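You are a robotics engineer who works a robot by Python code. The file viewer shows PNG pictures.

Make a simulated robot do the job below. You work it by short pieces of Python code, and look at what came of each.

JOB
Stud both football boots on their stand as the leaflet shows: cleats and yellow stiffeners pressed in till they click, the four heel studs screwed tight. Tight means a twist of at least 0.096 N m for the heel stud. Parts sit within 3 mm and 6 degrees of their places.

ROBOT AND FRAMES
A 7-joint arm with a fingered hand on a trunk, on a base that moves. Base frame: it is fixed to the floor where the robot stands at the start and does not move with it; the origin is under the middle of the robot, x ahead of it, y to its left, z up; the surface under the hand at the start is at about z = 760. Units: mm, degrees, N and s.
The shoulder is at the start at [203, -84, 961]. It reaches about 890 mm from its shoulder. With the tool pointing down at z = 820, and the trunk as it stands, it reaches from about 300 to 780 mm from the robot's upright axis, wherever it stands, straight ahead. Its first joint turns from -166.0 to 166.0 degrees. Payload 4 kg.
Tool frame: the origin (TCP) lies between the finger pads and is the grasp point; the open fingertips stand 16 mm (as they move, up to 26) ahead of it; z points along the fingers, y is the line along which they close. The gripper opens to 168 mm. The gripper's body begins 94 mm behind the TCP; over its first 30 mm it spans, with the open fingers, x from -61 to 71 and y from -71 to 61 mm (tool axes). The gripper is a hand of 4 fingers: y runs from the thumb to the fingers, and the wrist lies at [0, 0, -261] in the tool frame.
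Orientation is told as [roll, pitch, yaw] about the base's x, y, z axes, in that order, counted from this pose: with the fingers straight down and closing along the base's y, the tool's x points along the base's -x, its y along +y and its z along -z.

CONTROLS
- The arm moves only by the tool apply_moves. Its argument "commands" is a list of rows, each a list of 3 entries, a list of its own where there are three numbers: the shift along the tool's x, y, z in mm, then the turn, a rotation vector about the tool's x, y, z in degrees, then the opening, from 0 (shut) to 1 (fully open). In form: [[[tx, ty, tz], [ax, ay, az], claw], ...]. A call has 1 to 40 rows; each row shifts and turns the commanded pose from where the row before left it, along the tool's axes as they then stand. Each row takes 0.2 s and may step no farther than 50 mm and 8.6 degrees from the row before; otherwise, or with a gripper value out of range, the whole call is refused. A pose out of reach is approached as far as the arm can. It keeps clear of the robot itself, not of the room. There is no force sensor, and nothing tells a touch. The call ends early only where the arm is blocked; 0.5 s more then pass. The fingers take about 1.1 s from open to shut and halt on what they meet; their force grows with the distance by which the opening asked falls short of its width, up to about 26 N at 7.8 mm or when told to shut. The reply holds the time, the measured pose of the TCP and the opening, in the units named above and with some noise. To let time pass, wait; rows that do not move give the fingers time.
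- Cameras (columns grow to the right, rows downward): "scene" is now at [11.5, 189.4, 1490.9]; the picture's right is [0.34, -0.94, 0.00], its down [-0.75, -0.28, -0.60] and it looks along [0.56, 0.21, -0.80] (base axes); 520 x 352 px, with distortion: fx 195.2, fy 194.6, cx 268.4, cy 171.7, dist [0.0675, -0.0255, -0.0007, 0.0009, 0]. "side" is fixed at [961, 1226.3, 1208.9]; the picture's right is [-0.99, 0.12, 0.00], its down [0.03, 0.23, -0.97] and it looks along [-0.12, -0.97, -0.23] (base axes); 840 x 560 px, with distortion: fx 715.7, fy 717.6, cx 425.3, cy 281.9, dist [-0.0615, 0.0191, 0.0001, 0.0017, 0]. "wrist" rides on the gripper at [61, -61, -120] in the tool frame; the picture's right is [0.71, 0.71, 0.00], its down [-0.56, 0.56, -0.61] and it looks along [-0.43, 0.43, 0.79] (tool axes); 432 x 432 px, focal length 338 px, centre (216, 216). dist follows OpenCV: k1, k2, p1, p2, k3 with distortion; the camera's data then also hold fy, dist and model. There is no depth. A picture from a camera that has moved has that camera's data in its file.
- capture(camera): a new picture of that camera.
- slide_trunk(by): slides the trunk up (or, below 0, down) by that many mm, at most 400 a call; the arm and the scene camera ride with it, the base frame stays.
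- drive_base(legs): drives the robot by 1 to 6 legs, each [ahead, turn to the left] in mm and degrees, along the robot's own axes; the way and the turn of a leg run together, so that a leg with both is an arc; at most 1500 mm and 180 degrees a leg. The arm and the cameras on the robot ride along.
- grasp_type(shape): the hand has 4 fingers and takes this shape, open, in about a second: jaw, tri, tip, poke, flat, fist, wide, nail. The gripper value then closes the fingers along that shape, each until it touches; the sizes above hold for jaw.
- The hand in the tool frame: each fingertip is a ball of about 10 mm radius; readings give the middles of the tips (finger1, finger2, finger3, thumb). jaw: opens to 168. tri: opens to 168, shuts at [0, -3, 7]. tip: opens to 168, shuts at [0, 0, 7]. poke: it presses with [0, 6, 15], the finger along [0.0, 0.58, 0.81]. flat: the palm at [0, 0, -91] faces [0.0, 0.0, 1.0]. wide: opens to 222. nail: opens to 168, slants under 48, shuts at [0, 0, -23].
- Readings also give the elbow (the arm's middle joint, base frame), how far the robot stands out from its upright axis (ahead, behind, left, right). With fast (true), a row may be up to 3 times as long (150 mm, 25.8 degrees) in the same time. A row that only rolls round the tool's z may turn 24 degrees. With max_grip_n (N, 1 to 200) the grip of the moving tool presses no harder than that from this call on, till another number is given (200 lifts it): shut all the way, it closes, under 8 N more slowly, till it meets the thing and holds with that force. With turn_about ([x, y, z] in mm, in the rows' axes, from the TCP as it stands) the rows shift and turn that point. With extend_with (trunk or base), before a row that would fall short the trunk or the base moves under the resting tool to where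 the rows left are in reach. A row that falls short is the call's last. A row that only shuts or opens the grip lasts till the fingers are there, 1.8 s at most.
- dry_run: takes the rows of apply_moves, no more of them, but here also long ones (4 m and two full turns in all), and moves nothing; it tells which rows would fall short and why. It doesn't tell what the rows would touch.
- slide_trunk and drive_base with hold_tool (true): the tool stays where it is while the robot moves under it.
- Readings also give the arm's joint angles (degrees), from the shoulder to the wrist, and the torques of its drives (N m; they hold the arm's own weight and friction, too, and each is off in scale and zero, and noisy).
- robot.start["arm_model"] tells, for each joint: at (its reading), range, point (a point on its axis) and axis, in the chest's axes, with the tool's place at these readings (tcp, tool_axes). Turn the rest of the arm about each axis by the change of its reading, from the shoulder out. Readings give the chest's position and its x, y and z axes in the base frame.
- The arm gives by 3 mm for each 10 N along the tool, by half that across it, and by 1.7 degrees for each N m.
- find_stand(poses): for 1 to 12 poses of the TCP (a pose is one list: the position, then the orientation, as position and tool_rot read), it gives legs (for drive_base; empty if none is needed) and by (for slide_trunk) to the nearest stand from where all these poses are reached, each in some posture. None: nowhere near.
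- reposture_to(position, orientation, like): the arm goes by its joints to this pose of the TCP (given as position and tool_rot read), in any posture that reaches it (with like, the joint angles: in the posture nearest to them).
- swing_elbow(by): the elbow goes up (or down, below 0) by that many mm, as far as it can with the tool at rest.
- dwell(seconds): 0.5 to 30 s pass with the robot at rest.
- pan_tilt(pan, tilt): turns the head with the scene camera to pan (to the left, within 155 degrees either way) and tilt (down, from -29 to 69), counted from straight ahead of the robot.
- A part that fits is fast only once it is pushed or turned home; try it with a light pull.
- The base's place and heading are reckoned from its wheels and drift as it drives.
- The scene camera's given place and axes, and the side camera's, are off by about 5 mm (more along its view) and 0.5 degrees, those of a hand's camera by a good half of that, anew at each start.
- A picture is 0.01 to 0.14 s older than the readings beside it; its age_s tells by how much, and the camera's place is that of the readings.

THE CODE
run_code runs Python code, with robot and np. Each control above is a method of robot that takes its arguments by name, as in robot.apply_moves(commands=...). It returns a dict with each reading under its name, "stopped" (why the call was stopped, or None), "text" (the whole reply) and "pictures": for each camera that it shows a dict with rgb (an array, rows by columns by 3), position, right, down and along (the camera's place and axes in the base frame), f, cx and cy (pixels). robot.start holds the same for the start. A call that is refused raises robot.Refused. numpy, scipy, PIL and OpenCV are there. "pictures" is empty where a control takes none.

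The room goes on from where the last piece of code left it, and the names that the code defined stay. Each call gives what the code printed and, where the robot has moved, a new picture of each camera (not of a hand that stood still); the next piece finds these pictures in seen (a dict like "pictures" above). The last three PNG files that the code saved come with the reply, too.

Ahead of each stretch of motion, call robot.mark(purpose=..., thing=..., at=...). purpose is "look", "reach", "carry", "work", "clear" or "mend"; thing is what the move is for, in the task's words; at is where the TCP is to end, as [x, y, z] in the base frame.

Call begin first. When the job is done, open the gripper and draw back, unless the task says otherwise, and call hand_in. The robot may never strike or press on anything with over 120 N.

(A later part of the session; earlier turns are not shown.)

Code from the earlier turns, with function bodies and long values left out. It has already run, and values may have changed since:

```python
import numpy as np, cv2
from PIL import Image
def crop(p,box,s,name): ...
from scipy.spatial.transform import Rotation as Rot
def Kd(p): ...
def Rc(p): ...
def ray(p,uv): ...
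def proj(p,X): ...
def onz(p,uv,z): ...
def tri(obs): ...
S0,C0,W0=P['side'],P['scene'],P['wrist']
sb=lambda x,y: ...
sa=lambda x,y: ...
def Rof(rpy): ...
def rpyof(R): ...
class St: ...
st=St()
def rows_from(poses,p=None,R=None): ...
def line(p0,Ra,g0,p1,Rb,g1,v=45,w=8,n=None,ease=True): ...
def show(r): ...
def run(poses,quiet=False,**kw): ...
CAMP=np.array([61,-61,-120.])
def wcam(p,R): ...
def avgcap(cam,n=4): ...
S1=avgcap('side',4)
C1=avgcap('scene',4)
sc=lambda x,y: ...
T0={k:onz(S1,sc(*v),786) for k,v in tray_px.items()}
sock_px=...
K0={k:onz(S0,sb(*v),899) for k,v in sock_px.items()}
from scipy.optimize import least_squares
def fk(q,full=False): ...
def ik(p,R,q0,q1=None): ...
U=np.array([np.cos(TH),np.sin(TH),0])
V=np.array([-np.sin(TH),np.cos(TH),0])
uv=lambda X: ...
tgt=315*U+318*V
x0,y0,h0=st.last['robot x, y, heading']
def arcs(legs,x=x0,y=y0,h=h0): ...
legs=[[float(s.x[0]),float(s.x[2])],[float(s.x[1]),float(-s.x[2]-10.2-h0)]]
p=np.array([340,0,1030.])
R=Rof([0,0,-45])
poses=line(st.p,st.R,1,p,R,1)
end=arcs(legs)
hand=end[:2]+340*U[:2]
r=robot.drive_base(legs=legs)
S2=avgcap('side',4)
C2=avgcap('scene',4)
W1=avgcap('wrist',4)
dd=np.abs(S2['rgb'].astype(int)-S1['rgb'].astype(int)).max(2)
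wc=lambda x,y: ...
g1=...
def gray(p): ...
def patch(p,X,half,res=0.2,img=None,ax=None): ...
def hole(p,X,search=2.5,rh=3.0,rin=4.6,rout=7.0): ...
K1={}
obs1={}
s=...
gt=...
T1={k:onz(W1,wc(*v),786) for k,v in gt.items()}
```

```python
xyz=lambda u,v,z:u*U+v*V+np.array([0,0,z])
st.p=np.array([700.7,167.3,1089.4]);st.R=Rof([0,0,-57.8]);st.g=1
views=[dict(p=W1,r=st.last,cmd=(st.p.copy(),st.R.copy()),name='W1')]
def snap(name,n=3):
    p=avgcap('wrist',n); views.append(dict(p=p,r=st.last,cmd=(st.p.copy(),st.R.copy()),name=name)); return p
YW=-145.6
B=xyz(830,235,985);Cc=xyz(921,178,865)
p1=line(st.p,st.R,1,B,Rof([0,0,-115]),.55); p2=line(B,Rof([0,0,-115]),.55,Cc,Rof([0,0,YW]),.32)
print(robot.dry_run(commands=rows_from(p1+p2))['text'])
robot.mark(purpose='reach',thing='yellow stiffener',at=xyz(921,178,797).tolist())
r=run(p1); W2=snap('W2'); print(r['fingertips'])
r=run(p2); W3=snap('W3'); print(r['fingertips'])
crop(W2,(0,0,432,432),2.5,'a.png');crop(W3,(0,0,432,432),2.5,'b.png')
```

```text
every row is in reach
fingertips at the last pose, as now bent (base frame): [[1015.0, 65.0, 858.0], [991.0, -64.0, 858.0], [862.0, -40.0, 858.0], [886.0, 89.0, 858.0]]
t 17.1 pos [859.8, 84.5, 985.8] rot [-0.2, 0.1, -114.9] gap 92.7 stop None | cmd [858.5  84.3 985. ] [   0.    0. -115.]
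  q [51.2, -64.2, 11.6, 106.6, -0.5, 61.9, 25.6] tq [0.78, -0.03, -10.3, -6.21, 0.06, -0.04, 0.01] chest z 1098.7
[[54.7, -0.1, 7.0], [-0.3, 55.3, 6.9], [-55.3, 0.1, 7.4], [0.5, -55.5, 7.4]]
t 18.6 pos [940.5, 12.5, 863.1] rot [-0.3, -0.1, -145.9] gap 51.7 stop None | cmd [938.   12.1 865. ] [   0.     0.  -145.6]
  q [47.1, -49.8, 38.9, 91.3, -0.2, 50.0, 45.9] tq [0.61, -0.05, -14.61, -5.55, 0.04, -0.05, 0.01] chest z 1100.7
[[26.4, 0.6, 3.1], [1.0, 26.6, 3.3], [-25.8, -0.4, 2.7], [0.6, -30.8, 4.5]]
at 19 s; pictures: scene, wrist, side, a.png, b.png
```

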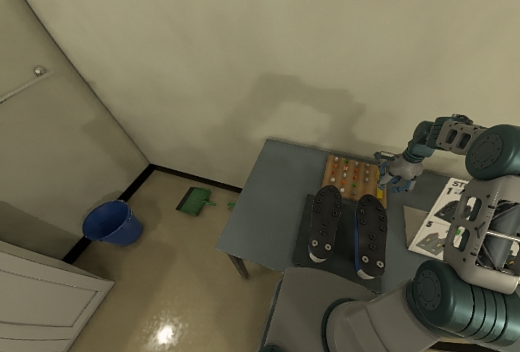

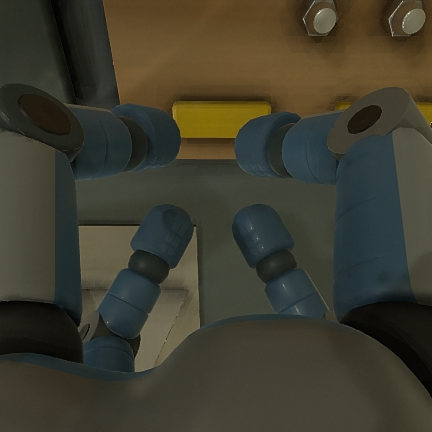

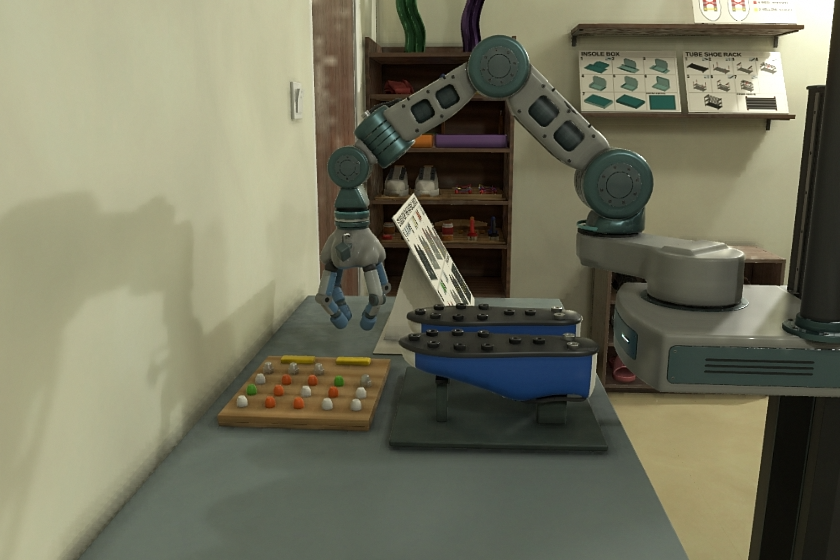

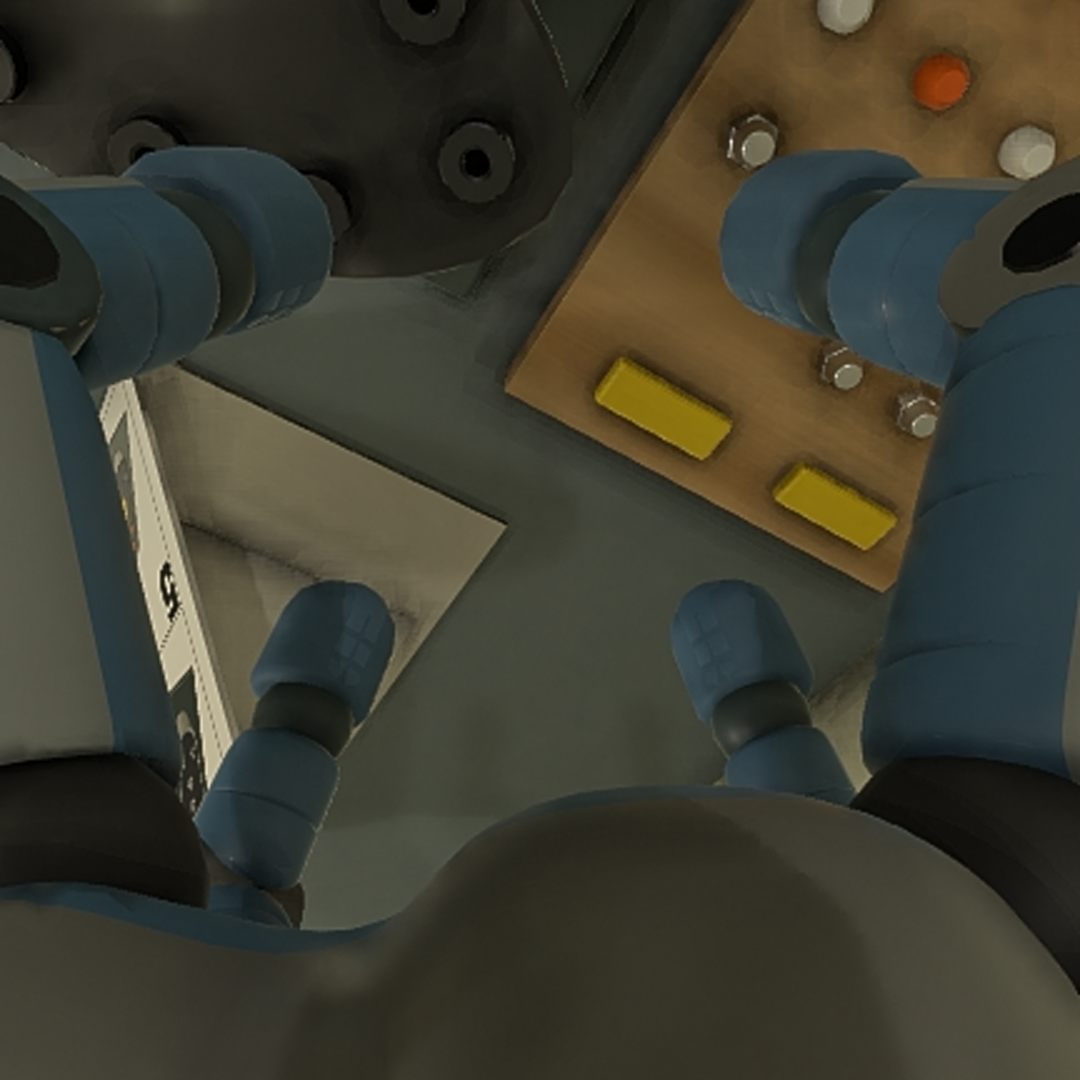

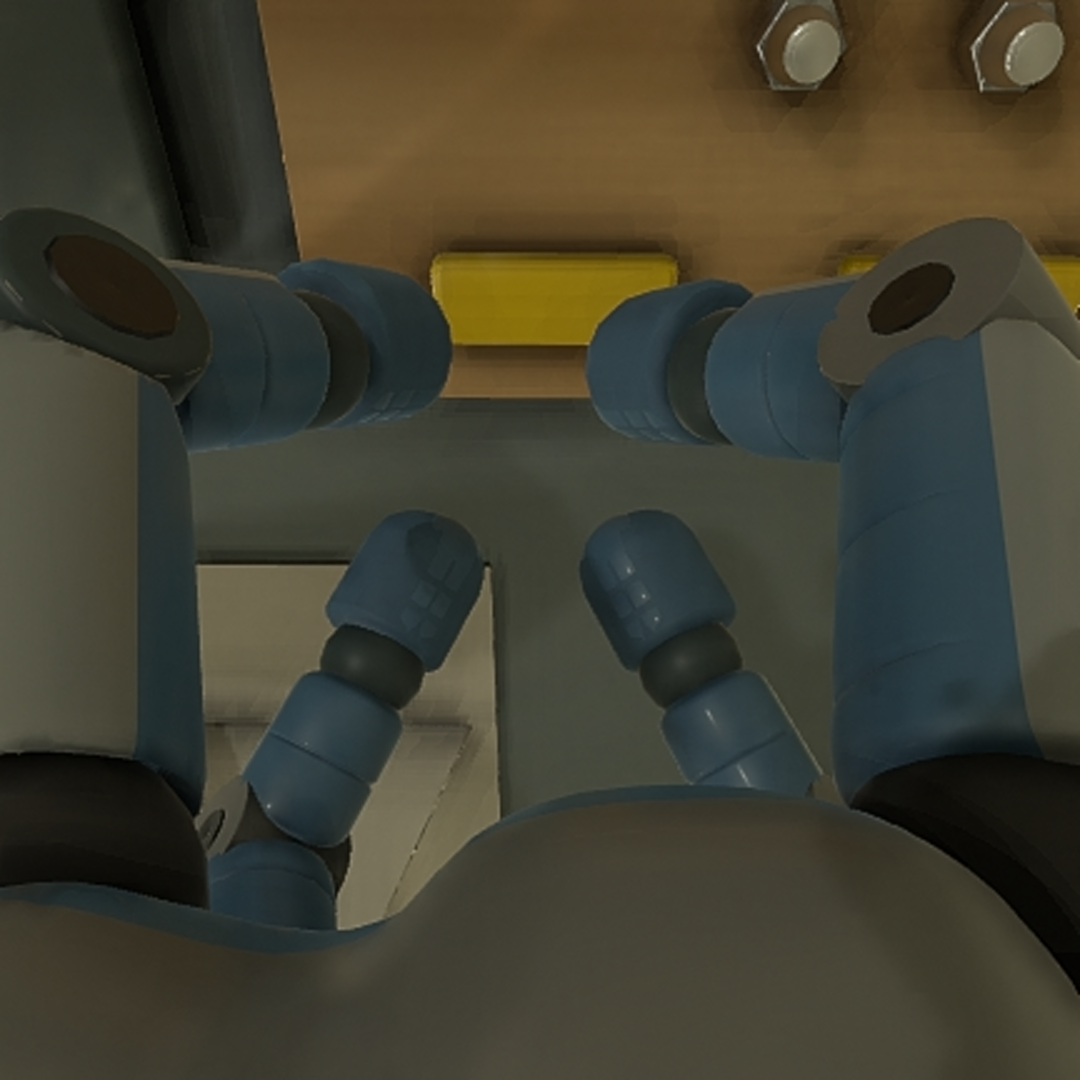

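```python
print(st.last['text'])
print(robot.dry_run(commands=[[[0,0,0],[0,0,0],st.g]])['text'])
W3b=avgcap('wrist',3)
print(W3['position'],W3b['position'],seen['wrist']['position'],np.abs(W3b['rgb'].astype(int)-W3['rgb']).mean())
for v in views:
    rr=v['r'];R=Rof(rr['tool_rot']);p=v['p']
    print(v['name'],'cam in tool (reading)',R.T@(p['position']-rr['position']),'(cmd)',v['cmd'][1].T@(p['position']-v['cmd'][0]), (Rc(p)@R).round(3).tolist())
S3=avgcap('side',4)
crop(S3,(270,220,440,400),6,'a.png')
```

```text
time_s: 18.6
position: [940.5, 12.5, 863.1]
tool_rot: [-0.3, -0.1, -145.9]
finger_gap: 51.7
shape: jaw
fingertips: [[26.4, 0.6, 3.1], [1.0, 26.6, 3.3], [-25.8, -0.4, 2.7], [0.6, -30.8, 4.5]]
joint angles: [47.1, -49.8, 38.9, 91.3, -0.2, 50.0, 45.9]
joint torques: [0.61, -0.05, -14.61, -5.55, 0.04, -0.05, 0.01]
elbow: [705.2, 54.1, 1281.1]
joints allow a turn about the tool's z of: [130.0, -220.0]
trunk travel left (down, up): [-584.0, 6.0]
robot x, y, heading: [374.0, 241.3, -12.9]
stands out: [671.0, 256.0, 267.0, 267.0]
chest position: [370.3, 244.1, 1100.7]
chest axes: [[0.975, -0.2222, 0.0001], [0.2222, 0.975, -0.0002], [0.0, 0.0002, 1.0]]
head pan, tilt: [20.2, 53.0]
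every row is in reach
fingertips at the last pose, as now bent (base frame): [[960.0, 27.0, 862.0], [953.0, -9.0, 862.0], [917.0, -2.0, 862.0], [921.0, 38.0, 861.0]]
[958.3  95.9 984. ] [958.3  95.9 984. ] [958.3  95.9 984. ] 0.8694862397119342
W1 cam in tool (reading) [  61.4  -60.4 -120.7] (cmd) [  61.4  -60.2 -120.6] [[0.706, 0.709, 0.0], [-0.559, 0.557, -0.615], [-0.436, 0.434, 0.789]]
W2 cam in tool (reading) [  61.1  -61.2 -119.4] (cmd) [  61.5  -59.8 -120.5] [[0.708, 0.707, -0.003], [-0.558, 0.557, -0.615], [-0.433, 0.436, 0.789]]
W3 cam in tool (reading) [  61.3  -59.7 -120.7] (cmd) [  64.1  -57.7 -119. ] [[0.708, 0.707, 0.0], [-0.557, 0.558, -0.614], [-0.434, 0.435, 0.789]]
at 19 s; pictures: scene, wrist, side, a.png
```

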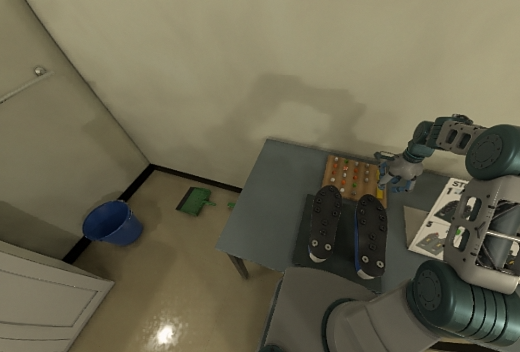

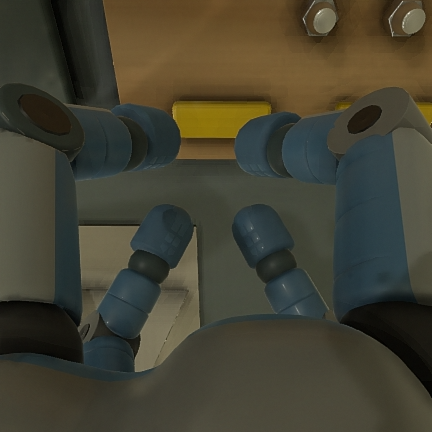

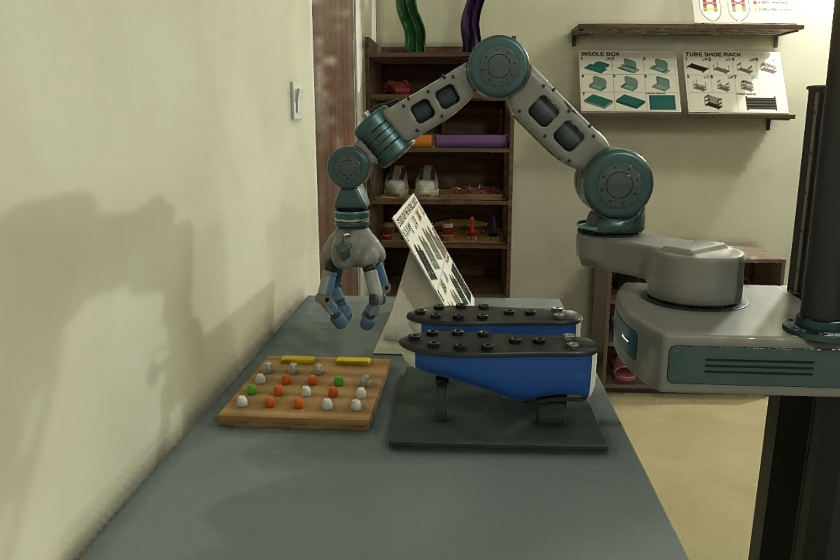

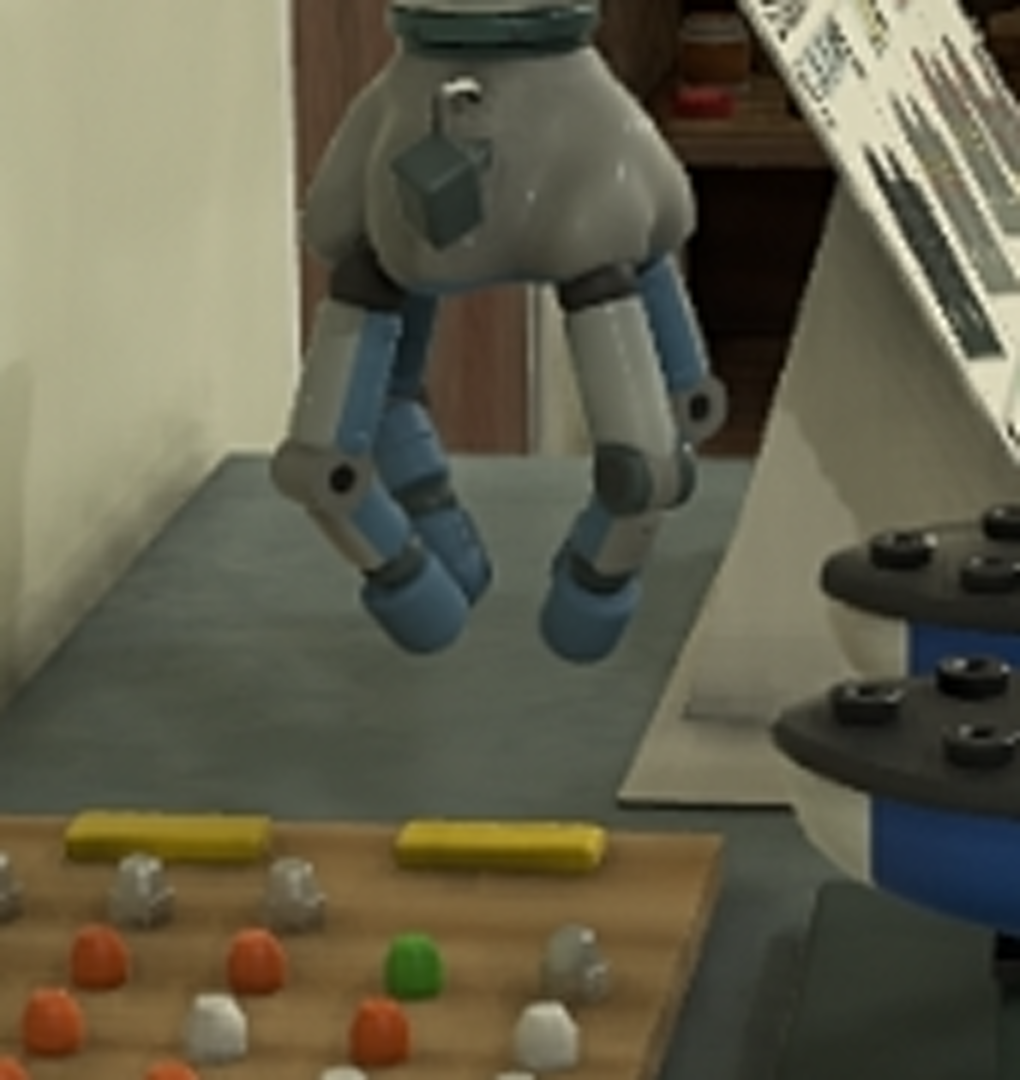

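```python
h=lambda x,y:((x+.5)/2.5-.5,(y+.5)/2.5-.5)
def t3(o): 
    X,e=tri(o); return uv(X),e
print('tray near corner',t3([(W1,wc(130,772)),(W2,h(505,388))]))
print('tray far corner',t3([(W1,wc(212,1160)),(W2,h(882,591))]))
print('H4 top',t3([(W1,wc(369,1007)),(W2,h(846,375)),(W3,h(813,52))]))
print('H3 top',t3([(W1,wc(377,1079)),(W2,h(923,422)),(W3,h(1034,54))]))
print('H1 top',t3([(W1,wc(476,843)),(W2,h(755,146))]))
px,s=hole(W2,K1['Rg'],search=5);print(s,'Rg',t3([(W1,obs1['Rg']),(W2,px)]))
def rect(p,c,half,res,name=None,gain=1):
    im=np.dstack([patch(p,c,half,res,img=p['rgb'][...,i].astype(np.float32),ax=(U,-V))[0] for i in range(3)])
    im=np.clip(im*gain,0,255).astype(np.uint8)
    if name: Image.fromarray(im).save(name)
    return im
def grid(im,half,res,step=10):
    im=np.ascontiguousarray(im).copy();n=im.shape[0];o=im.copy()
    for a in np.arange(-(half//step)*step,half+.1,step):
        i=int(round((a+half)/res)); col=(0,255,255) if a==0 else (255,255,255)
        cv2.line(o,(i,0),(i,n),col,1);cv2.line(o,(0,i),(n,i),col,1)
    return cv2.addWeighted(im,.75,o,.25,0)
Image.fromarray(np.hstack([grid(rect(p,xyz(921,178,787),40,.16,gain=1.5),40,.16) for p in (W1,W2,W3)])).save('a.png')
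```

```text
tray near corner (array([864. , 148.6, 767.8]), [1.7, 1.7])
tray far corner (array([1098.9,  142.4,  764.5]), [2.6, 2.6])
H4 top (array([981.3, 234.1, 782.7]), [2.8, 0.9, 2.1])
H3 top (array([1027.8,  233.4,  781.2]), [2.9, 1.5, 1.7])
H1 top (array([888.2, 284.1, 791.2]), [2.2, 2.2])
0.9410339593887329 Rg (array([801.1, 256.4, 895.4]), [1.8, 1.8])
at 19 s; pictures: a.png
```

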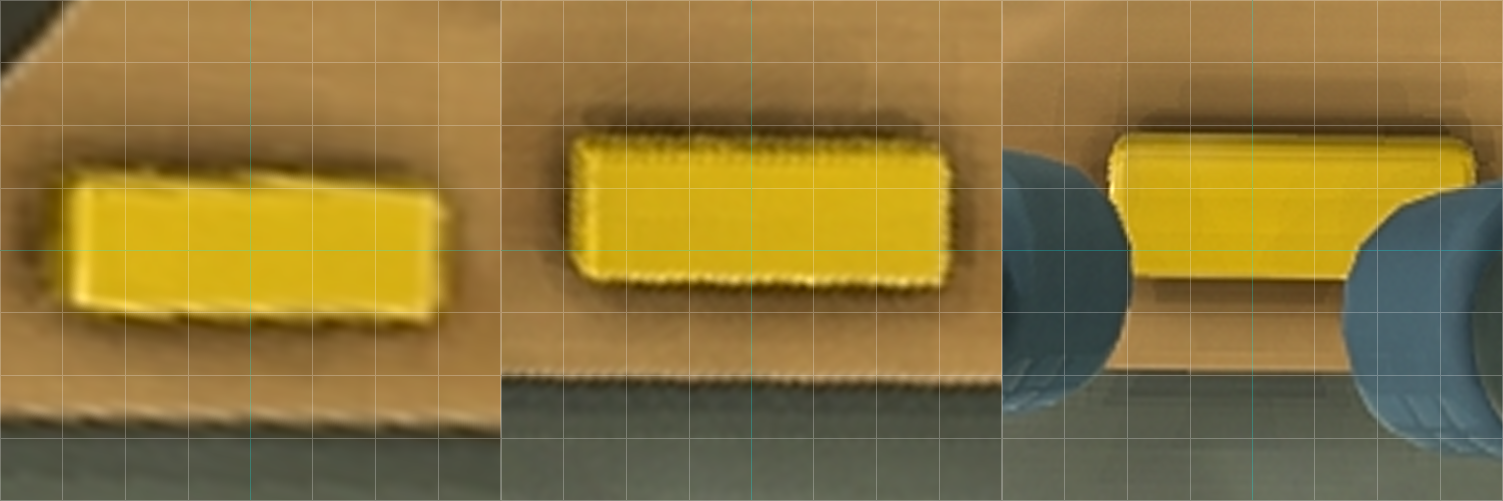

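```python
def tiles(items,half=14,s=8,cols=6,name='a.png',gain=1.0):
    out=[]
    for it in items:
        p,c,lab=it[:3]; marks=it[3] if len(it)>3 else [c]
        M=np.array([[1/s,0,c[0]-half],[0,1/s,c[1]-half]],np.float32)
        t=cv2.warpAffine(p['rgb'],M,(2*half*s,2*half*s),flags=cv2.INTER_CUBIC|cv2.WARP_INVERSE_MAP)
        t=np.clip(t.astype(float)*gain,0,255).astype(np.uint8)
        for m in marks:
            x,y=(np.array(m)-c+half)*s
            if len(marks)>3: cv2.circle(t,(int(round(x)),int(round(y))),1,(255,0,255),-1)
            else: cv2.drawMarker(t,(int(round(x)),int(round(y))),(255,0,255),cv2.MARKER_CROSS,9,1)
        cv2.putText(t,lab,(3,14),cv2.FONT_HERSHEY_SIMPLEX,.45,(255,255,0),1); out.append(t)
    while len(out)%cols: out.append(np.zeros_like(out[0]))
    Image.fromarray(np.vstack([np.hstack(out[i:i+cols]) for i in range(0,len(out),cols)])).save(name)
man={'W1':{'cNR':wc(130,772),'cFR':wc(212,1160),'cFL':wc(768,1146),'H4t':wc(369,1007),'H3t':wc(377,1079),'H2t':wc(384,1145),'H1t':wc(476,843),'W5t':wc(596,835),'W4t':wc(590,1001),'O4t':wc(593,921)},
'W2':{'cNR':h(505,388),'cFR':h(882,591),'H4t':h(846,375),'H3t':h(923,422),'H1t':h(755,146),'W5t':h(851,12),'O4t':h(950,84),'W4t':h(1038,154)},
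'W3':{'H4t':h(813,52),'H3t':h(1034,54)},
'S':{'cNR':sc(1405,152),'cFR':sc(428,128),'cFL':sc(25,598),'cNL':sc(1232,635),'H4t':sc(829,192),'H3t':sc(627,186),'H2t':sc(425,181),'H1t':sc(1207,281),'W5t':sc(1169,383),'W4t':sc(725,372),'O4t':sc(945,377)}}
PV={'W1':W1,'W2':W2,'W3':W3,'S':S2}
tiles([(PV[v],np.array(c),v+' '+k) for v in man for k,c in man[v].items()],gain=1.4)
```

```text
at 19 s; pictures: a.png
```

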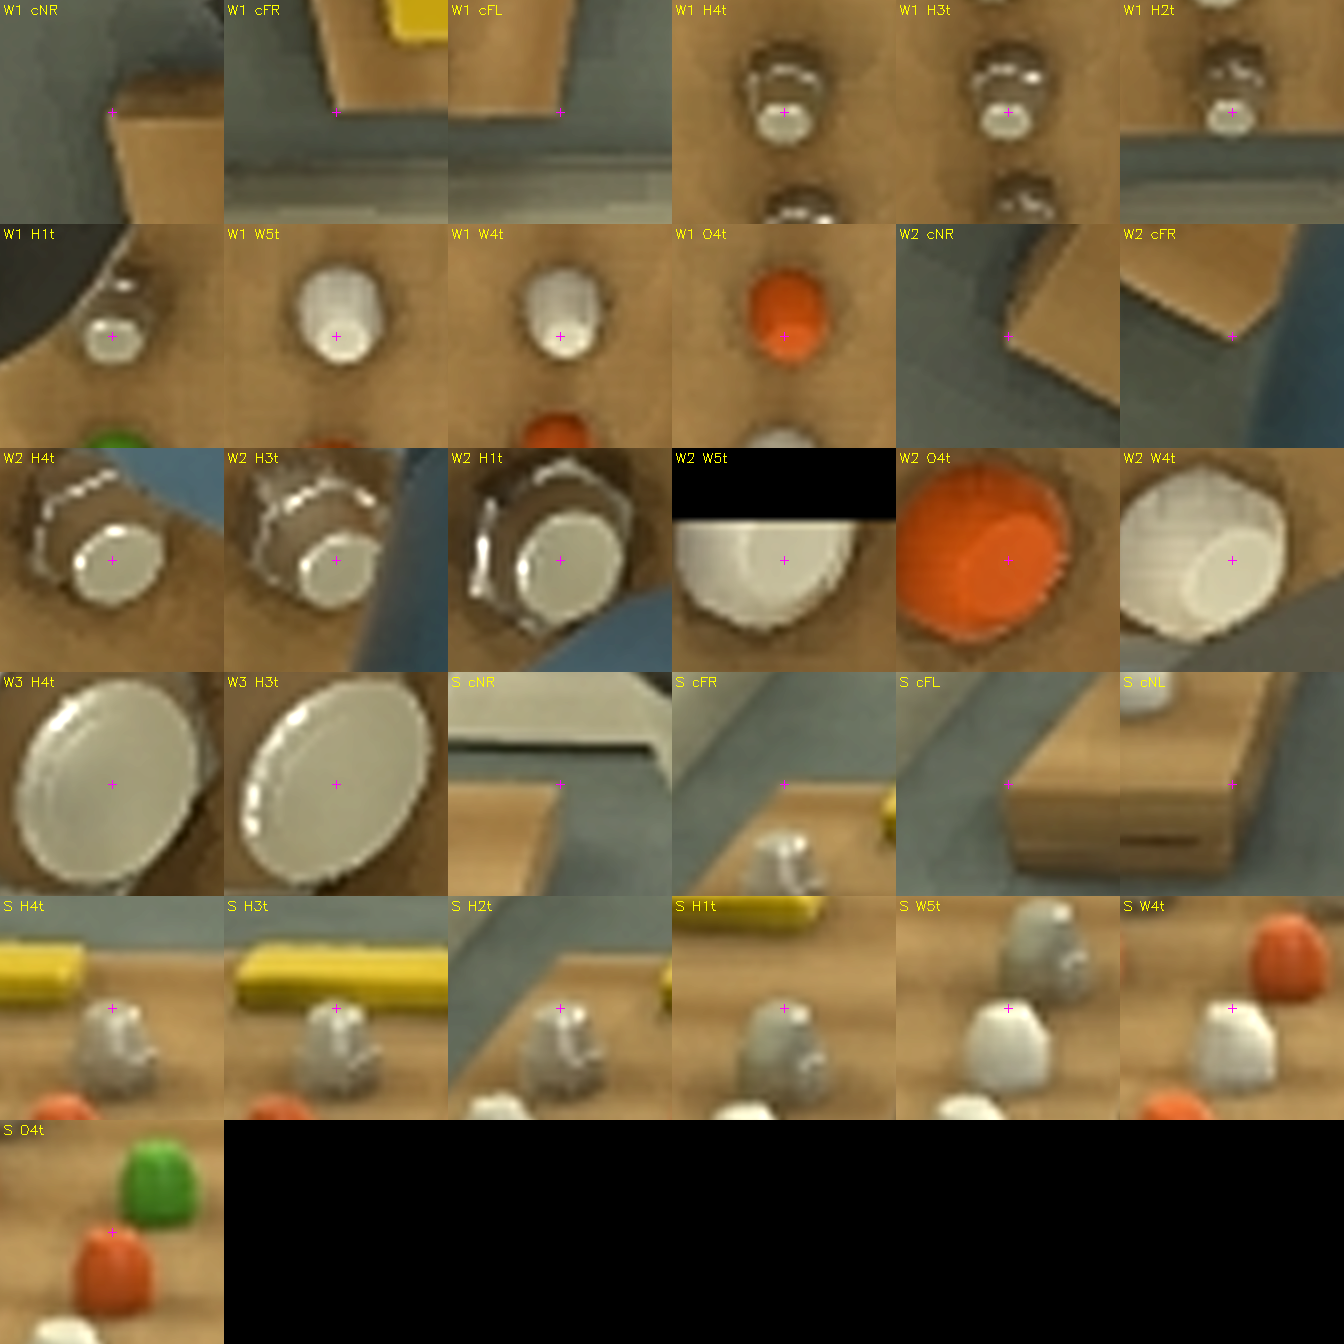

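```python
cor={'W1':{'cNR':(-3,7),'cFR':(0,0),'cFL':(-2,2),'H4t':(0,11),'H3t':(-2,9),'H2t':(-1,5),'H1t':(0,5),'W5t':(5,5),'W4t':(5,3),'O4t':(6,6)},
'W2':{'cNR':(-3,8),'cFR':(0,7),'H4t':(6,4),'H3t':(6,10),'H1t':(9,6),'O4t':(0,7),'W4t':(0,16)},
'W3':{'H4t':(-4,-3),'H3t':(0,-4)},
'S':{'cNR':(0,-1),'cFR':(0,-1),'cFL':(-2,2),'cNL':(0,6),'H4t':(0,3),'H3t':(0,3),'H2t':(0,3),'H1t':(-3,2),'W5t':(0,2),'W4t':(2,2),'O4t':(0,4)}}
OBS=[]  # (view, point, px, sigma)
for v in cor:
    for k,d in cor[v].items(): OBS.append((v,k,np.array(man[v][k])+np.array(d)/8,.4))
for k,px in obs1.items(): OBS.append(('W1',k,px,.2))
OBS.append(('W2','Rg',hole(W2,K1['Rg'],search=5)[0],.3))
for k,v in sock_px.items(): OBS.append(('S',k,np.array(sb(*v)),.6))
PV['W0']=W0
g0={'Rho':(606,454),'Rhi':(673,525),'Rs1':(539,544),'Rs2':(463,581),'Ro1':(324,576),'Ro2':(246,616),'Ri1':(423,667),'Ri2':(357,709),'Ri3':(282,739),'Lhi':(827,689),'Lho':(877,743),'Ls1':(756,755),'Li1':(564,785),'Li2':(489,812),'Li3':(428,846),'Lg':(419,888)}
for k,v in g0.items():
    px,s=hole(W0,onz(W0,(60+(v[0]+.5)/4-.5,120+(v[1]+.5)/4-.5),899)); 
    if s>.6: OBS.append(('W0',k,px,.3))
    else: print('skip',k,s)
def zclass(k): return 'sock' if k[0] in 'LR' else 'tray' if k[0]=='c' else 'stud' if k[0]=='H' else 'stif' if k[0]=='Y' else 'cleat'
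Z={'sock':897.,'tray':775.,'stud':792.,'cleat':790.,'stif':783.}
CAMR=np.array([[1,1,0],[0,0,0],[-.4345,.4345,.789]],float);CAMR[0]/=np.linalg.norm(CAMR[0]);CAMR[2]/=np.linalg.norm(CAMR[2]);CAMR[1]=np.cross(CAMR[2],CAMR[0])
MT=np.zeros(6)
def adj(p,m=None,d=None,drift=None):
    """camera dict corrected by mount error m (tool axes) and pose error d (base axes, about the TCP)"""
    q=dict(p);M=Rc(p);pos=np.array(p['position'],float)
    if m is not None:
        Rt=M.T@CAMR; pos=pos+Rt@m[:3]; M=M@(Rt@Rot.from_rotvec(np.radians(m[3:])).as_matrix()@Rt.T).T
    if d is not None:
        D=Rot.from_rotvec(np.radians(d[3:])).as_matrix(); pos=pos+d[:3]; M=M@D.T
    if drift is not None:
        D=Rot.from_euler('z',drift[2],degrees=True).as_matrix();c=np.array([750,200,0.]);pos=c+D@(pos-c)+[drift[0],drift[1],0];M=M@D.T
    q.update(position=pos,right=M[0],down=M[1],along=M[2]);return q
PX={}
def BA(verbose=True,extra=None):
    global MT,Z,DV,DR
    vs=sorted({o[0] for o in OBS});ks=sorted({o[1] for o in OBS});zs=list(Z)
    for k in ks:
        if k not in PX:
            o=[o for o in OBS if o[1]==k][0]; PX[k]=onz(PV[o[0]],o[2],Z[zclass(k)])[:2]
    x0=np.r_[MT,np.zeros(3),[Z[z] for z in zs],np.zeros(6*len(vs)),np.concatenate([PX[k] for k in ks])]
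    by={v:[o for o in OBS if o[0]==v] for v in vs}
    def un(x):
        i=9+len(zs);return x[:6],x[6:9],dict(zip(zs,x[9:i])),dict(zip(vs,x[i:i+6*len(vs)].reshape(-1,6))),dict(zip(ks,x[i+6*len(vs):].reshape(-1,2)))
    def f(x,rep=False):
        m,dr,z,d,X=un(x);e=[m[:3]/3,m[3:]/.35,dr/[10,10,1]]
        for v in vs:
            c=adj(PV[v],None if v=='S' else m,d[v],dr if v in('W0','S') else None)
            e.append(d[v]/([6]*3+[.5]*3 if v=='S' else [.55]*3+[.1]*3))
            r=proj(c,[[*X[o[1]],z[zclass(o[1])]] for o in by[v]])-np.array([o[2] for o in by[v]])
            if rep: print(v,'n',len(r),'rms %.2f max %.2f'%(np.sqrt((r**2).mean()),np.abs(r).max()),'d',d[v].round(2).tolist())
            e.append((r/np.array([o[3] for o in by[v]])[:,None]).ravel())
        if extra: e.append(extra(m,z,d,X))
        return np.concatenate(e)
    s=least_squares(f,x0,loss='soft_l1',f_scale=2.,x_scale='jac')
    m,DR,Z,DV,X=un(s.x);MT=m.copy();PX.update(X)
    sd=np.sqrt(np.diag(np.linalg.pinv(s.jac.T@s.jac)))
    if verbose: f(s.x,True)
    print('mount',m.round(2).tolist(),'+-',sd[:6].round(2).tolist(),'drift',DR.round(2).tolist());print({k:round(float(v),1) for k,v in Z.items()},sd[9:9+len(zs)])
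BA()
for k in PX: print(k,uv(np.r_[PX[k],0])[:2],end='; ')
```

```text
S n 33 rms 0.24 max 0.77 d [-0.21, 1.8, -2.6, -0.07, -0.04, 0.03]
W0 n 16 rms 0.10 max 0.26 d [0.0, -0.02, 0.0, -0.0, -0.0, -0.01]
W1 n 28 rms 0.07 max 0.25 d [-0.07, 0.07, -0.09, -0.0, 0.03, 0.08]
W2 n 8 rms 0.10 max 0.19 d [0.23, -0.12, 0.1, -0.03, -0.04, -0.06]
W3 n 2 rms 0.07 max 0.11 d [-0.16, 0.06, 0.01, 0.01, 0.01, 0.0]
mount [-0.54, 2.62, -0.62, -0.18, -0.06, -0.02] +- [1.28, 1.27, 2.75, 0.12, 0.11, 0.21] drift [0.33, -1.59, -0.23]
{'sock': 897.4, 'tray': 777.2, 'stud': 794.2, 'cleat': 791.0, 'stif': 299.4} [3.  3.3 3.3 3.2 0. ]
H1t [892.2 284.4]; H2t [1067.4  233.9]; H3t [1023.4  234.3]; H4t [979.6 235.1]; Lg [804.2 395.2]; Lhi [581.6 380.9]; Lho [581.5 421.1]; Li1 [704.1 372.5]; Li2 [741.9 368.2]; Li3 [779.  372.3]; Lo1 [700.3 432.4]; Lo2 [738.1 433.5]; Lo3 [775.2 425.3]; Ls1 [626.4 401.4]; Ls2 [659.9 401.6]; O4t [936.6 331.5]; Rg [804.1 256.9]; Rhi [581.  271.7]; Rho [580.8 231. ]; Ri1 [703.7 280.5]; Ri2 [741.7 284.3]; Ri3 [778.9 280.1]; Ro1 [699.5 220.3]; Ro2 [737.7 219.3]; Ro3 [774.9 227. ]; Rs1 [625.8 251.9]; Rs2 [659.7 251.4]; W4t [980.6 330.8]; W5t [892.6 331.8]; cFL [1094.7  417.4]; cFR [1091.7  146.8]; cNL [868.7 420.4]; cNR [865.2 151. ];
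at 19 s; pictures: none, as the robot has not moved
```

```python
Z['stif']=785.
def toolcam(m=None):
    return adj(wcam(np.zeros(3),np.eye(3)),MT if m is None else m)
def ballpts(c,X,r=10,n=40):
    v=X-c['position'];D=np.linalg.norm(v);v/=D;a=np.cross(v,[0.3,0.2,1]);a/=np.linalg.norm(a);b=np.cross(v,a)
    t=np.linspace(0,2*np.pi,n,endpoint=False)[:,None]
    return proj(c,X-v*r*r/D+r*np.sqrt(1-r*r/D/D)*(a*np.cos(t)+b*np.sin(t)))
items=[];tc=toolcam()
for vw in views:
    for i,t in enumerate(np.array(vw['r']['fingertips'])):
        c=proj(tc,t)[0]
        if 20<c[0]<412 and 20<c[1]<412: items.append((vw['p'],c,vw['name']+' f%d'%i,ballpts(tc,t)))
tiles(items,half=45,s=4,cols=4,name='a.png',gain=1.6)
SC=adj(S2,None,DV['S'],DR);items=[]
for vw,im in ((views[0],S2),(views[2],S3)):
    cw=adj(vw['p'],None,DV[vw['name']]);Rt=Rc(cw).T@CAMR;p=cw['position']-Rt@CAMP
    for i,t in enumerate(np.array(vw['r']['fingertips'])):
        X=p+Rt@t; items.append((im,proj(SC,X)[0],vw['name']+' f%d'%i,ballpts(SC,X)))
tiles(items,half=14,s=12,cols=4,name='b.png',gain=1.4)
```

```text
at 19 s; pictures: a.png, b.png
```

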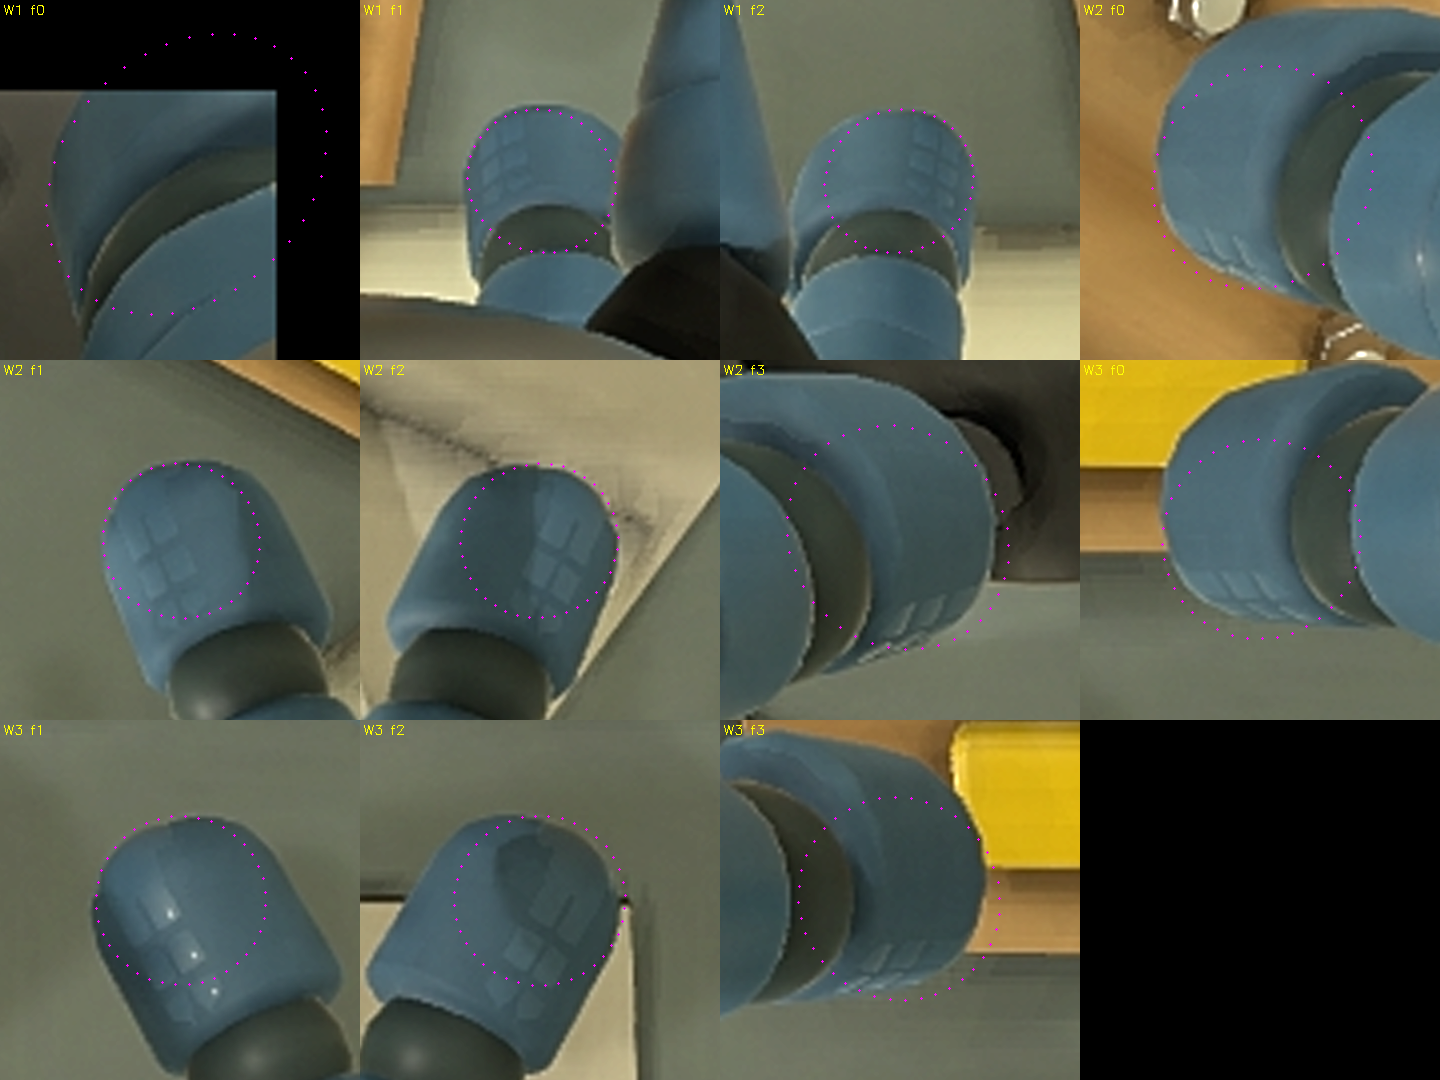

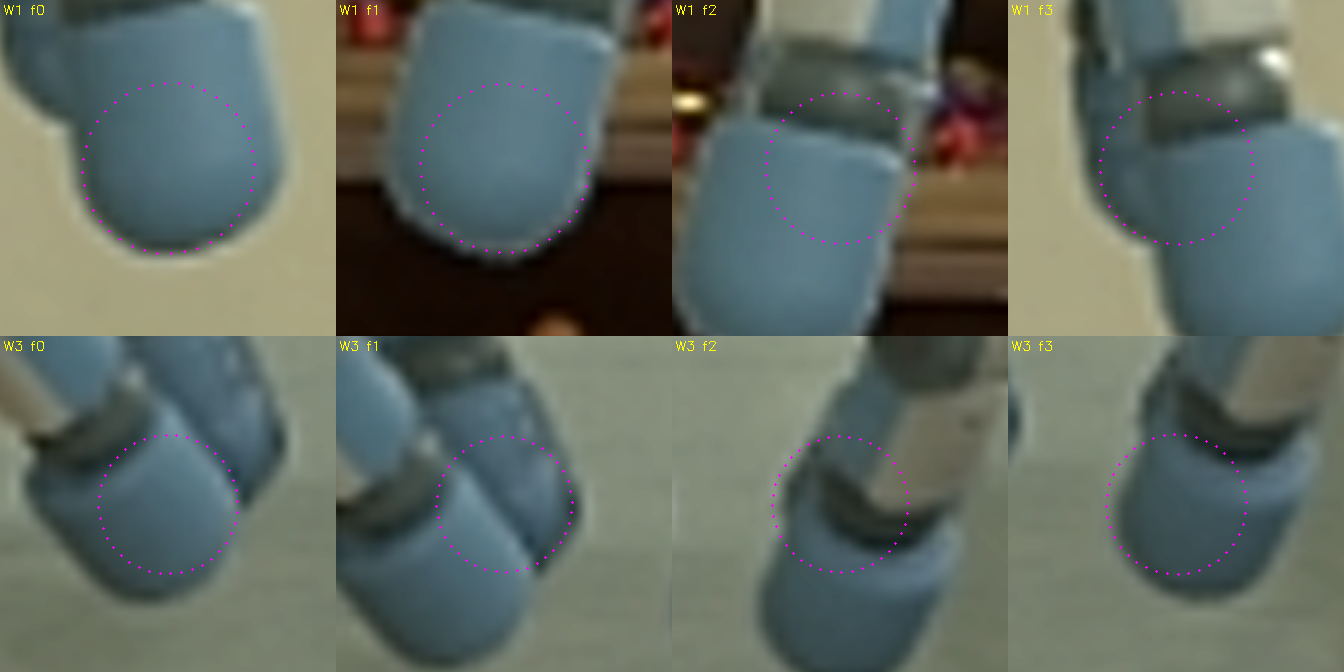

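```python
CV=lambda n: adj(PV[n],MT,DV.get(n))
rowsim=[np.hstack([grid(rect(CV(n),xyz(u,182,785),40,.16,gain=1.5),40,.16) for n in ('W1','W2','W3')]) for u in (928,1028)]
Image.fromarray(np.vstack(rowsim)).save('a.png')
def boxpts(c,L,Wd,z0,z1,ang=0):
    a=np.radians(ang);e1=np.cos(a)*U+np.sin(a)*V;e2=-np.sin(a)*U+np.cos(a)*V;o=[]
    for z in (z0,z1):
        for t in np.linspace(-1,1,15):
            for s in(-1,1): o+= [np.r_[c[:2],z]+e1*t*L/2+e2*s*Wd/2]
        for t in np.linspace(-1,1,6):
            for s in(-1,1): o+= [np.r_[c[:2],z]+e2*t*Wd/2+e1*s*L/2]
    return np.array(o)
c=xyz(928,182,781)
tiles([(S3,proj(SC,c)[0],'Y2',proj(SC,boxpts(c,58,20,777.2,785)))],half=25,s=16,cols=1,name='b.png',gain=1.3)
```

```text
at 19 s; pictures: a.png, b.png
```

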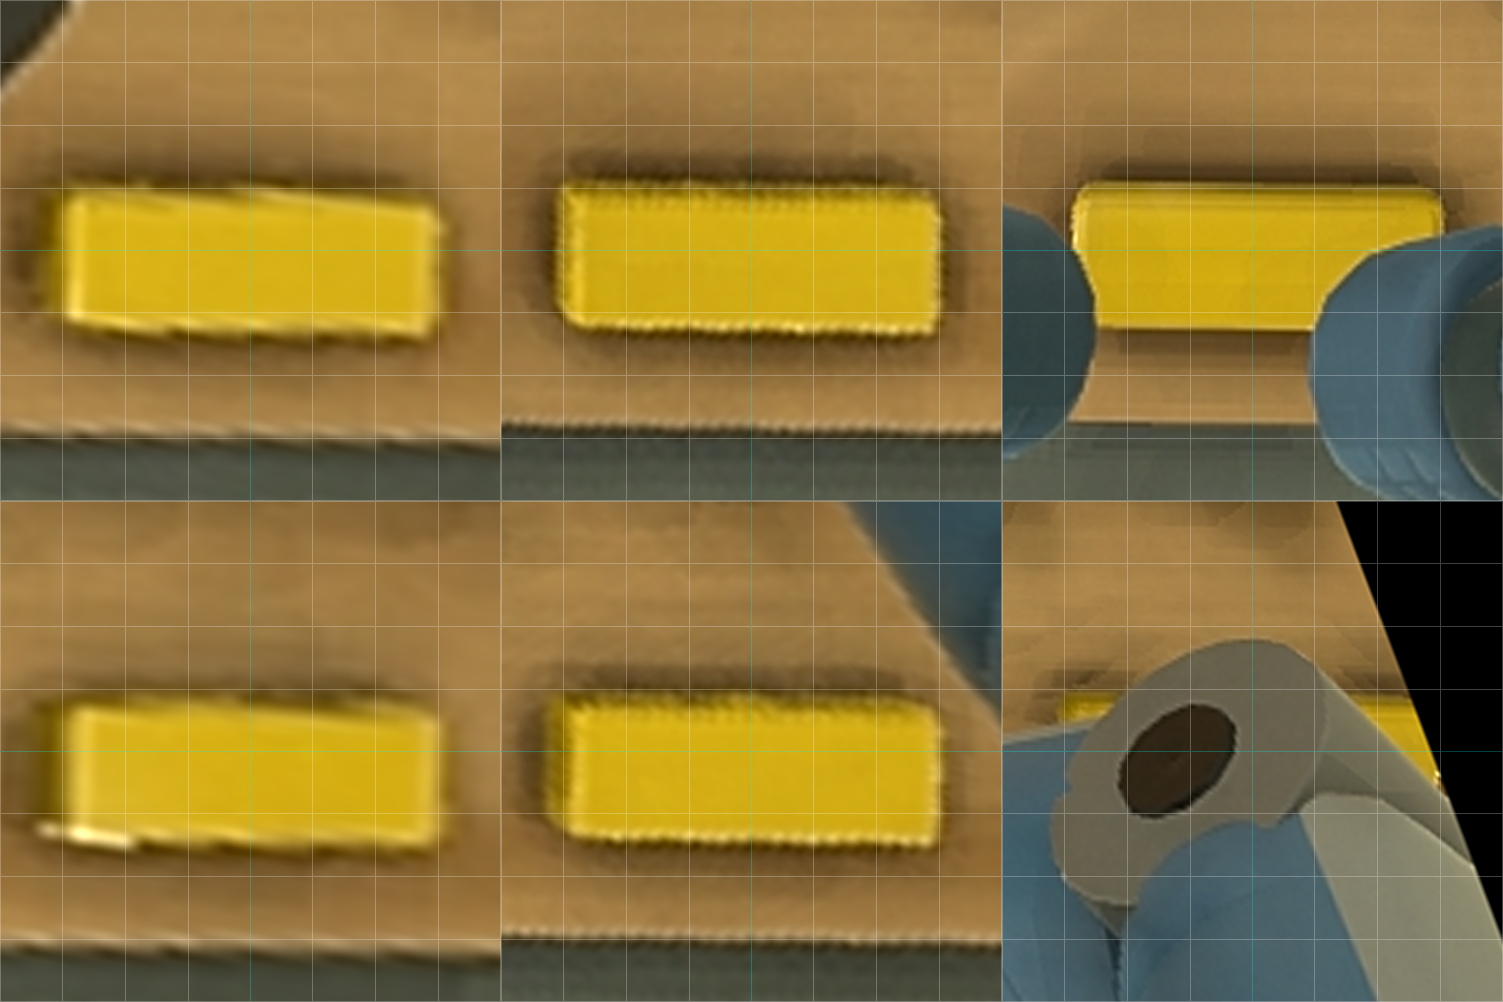

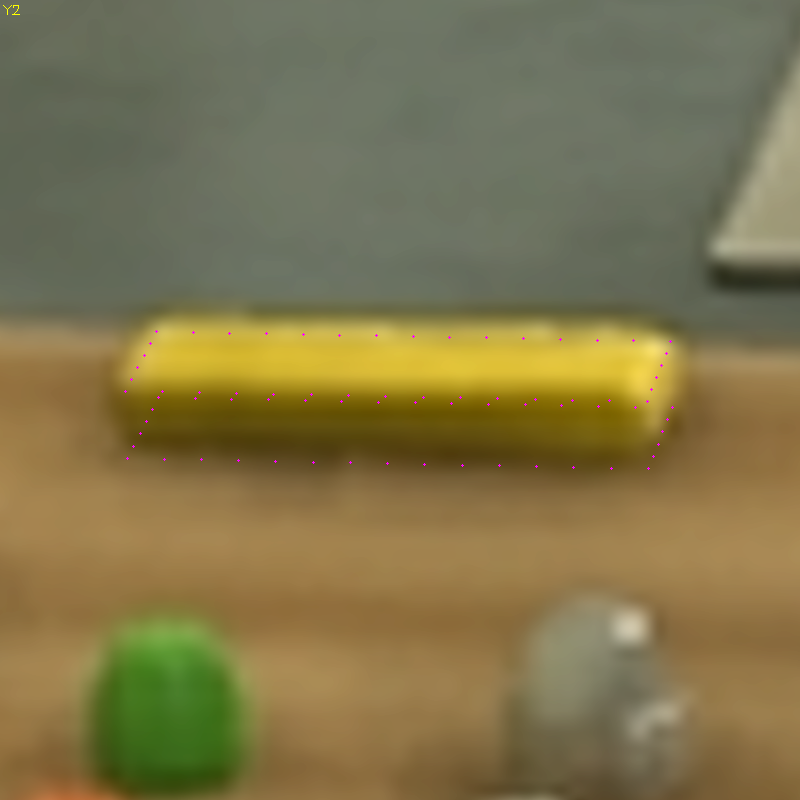

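```python
def go(p,yaw=None,g=None,v=45,n=None,R=None,**kw):
    R=(st.R if yaw is None else Rof([0,0,yaw])) if R is None else R
    g=st.g if g is None else g
    ps=line(st.p,st.R,g,np.array(p,float),R,g,v=v,n=n)
    return run(ps,**kw)
def toolpose(c):
    Rt=Rc(c).T@CAMR; return c['position']-Rt@CAMP,Rt
def snap(name,n=3):
    p=avgcap('wrist',n); PV[name]=p; views.append(dict(p=p,r=st.last,cmd=(st.p.copy(),st.R.copy()),name=name))
    a,B=toolpose(p); print(name,'tcp by cam',uv(a),rpyof(B).round(2).tolist(),'reading',uv(np.array(st.last['position'])),'cmd',uv(st.p),'tips',st.last['fingertips'])
    return p
r=go(xyz(927,180,812),yaw=-145.8,g=.38,v=25)
W4=snap('W4');S4=avgcap('side',4)
def sideview(S,p,R,tips,name='b.png',half=40,extra=None):
    m=np.vstack([ballpts(SC,p+R@np.array(t)) for t in tips]+([proj(SC,extra)] if extra is not None else []))
    tiles([(S,proj(SC,p+[0,0,-12])[0],'side',m)],half=half,s=int(480/half),cols=1,name=name,gain=1.4)
sideview(S4,*toolpose(W4),r['fingertips'])
c=adj(W4,MT);tiles([(W4,np.array([216,190]),'W4',proj(c,boxpts(xyz(928.7,180,0),60,22,777.2,785.2,-.8)))],half=120,s=4,cols=1,gain=1.4)
```

```text
t 19.9 pos [946.2, 14.6, 811.1] rot [-0.2, -0.1, -145.8] gap 64.0 stop None | cmd [944.2  13.  812. ] [   0.     0.  -145.8]
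  q [45.6, -48.4, 46.2, 90.5, -0.1, 43.5, 45.8] tq [0.36, -0.2, -15.39, -5.19, 0.05, -0.05, 0.08] chest z 1100.7
W4 tcp by cam [929.5 180.3 811. ] [-0.21, -0.13, -145.83] reading [928.7 181.9 811.1] cmd [927. 180. 812.] tips [[41.2, 0.2, 6.6], [0.4, 41.3, 6.9], [-40.7, -0.4, 7.2], [-0.6, -40.9, 5.8]]
at 20 s; pictures: scene, wrist, side, b.png, a.png
```

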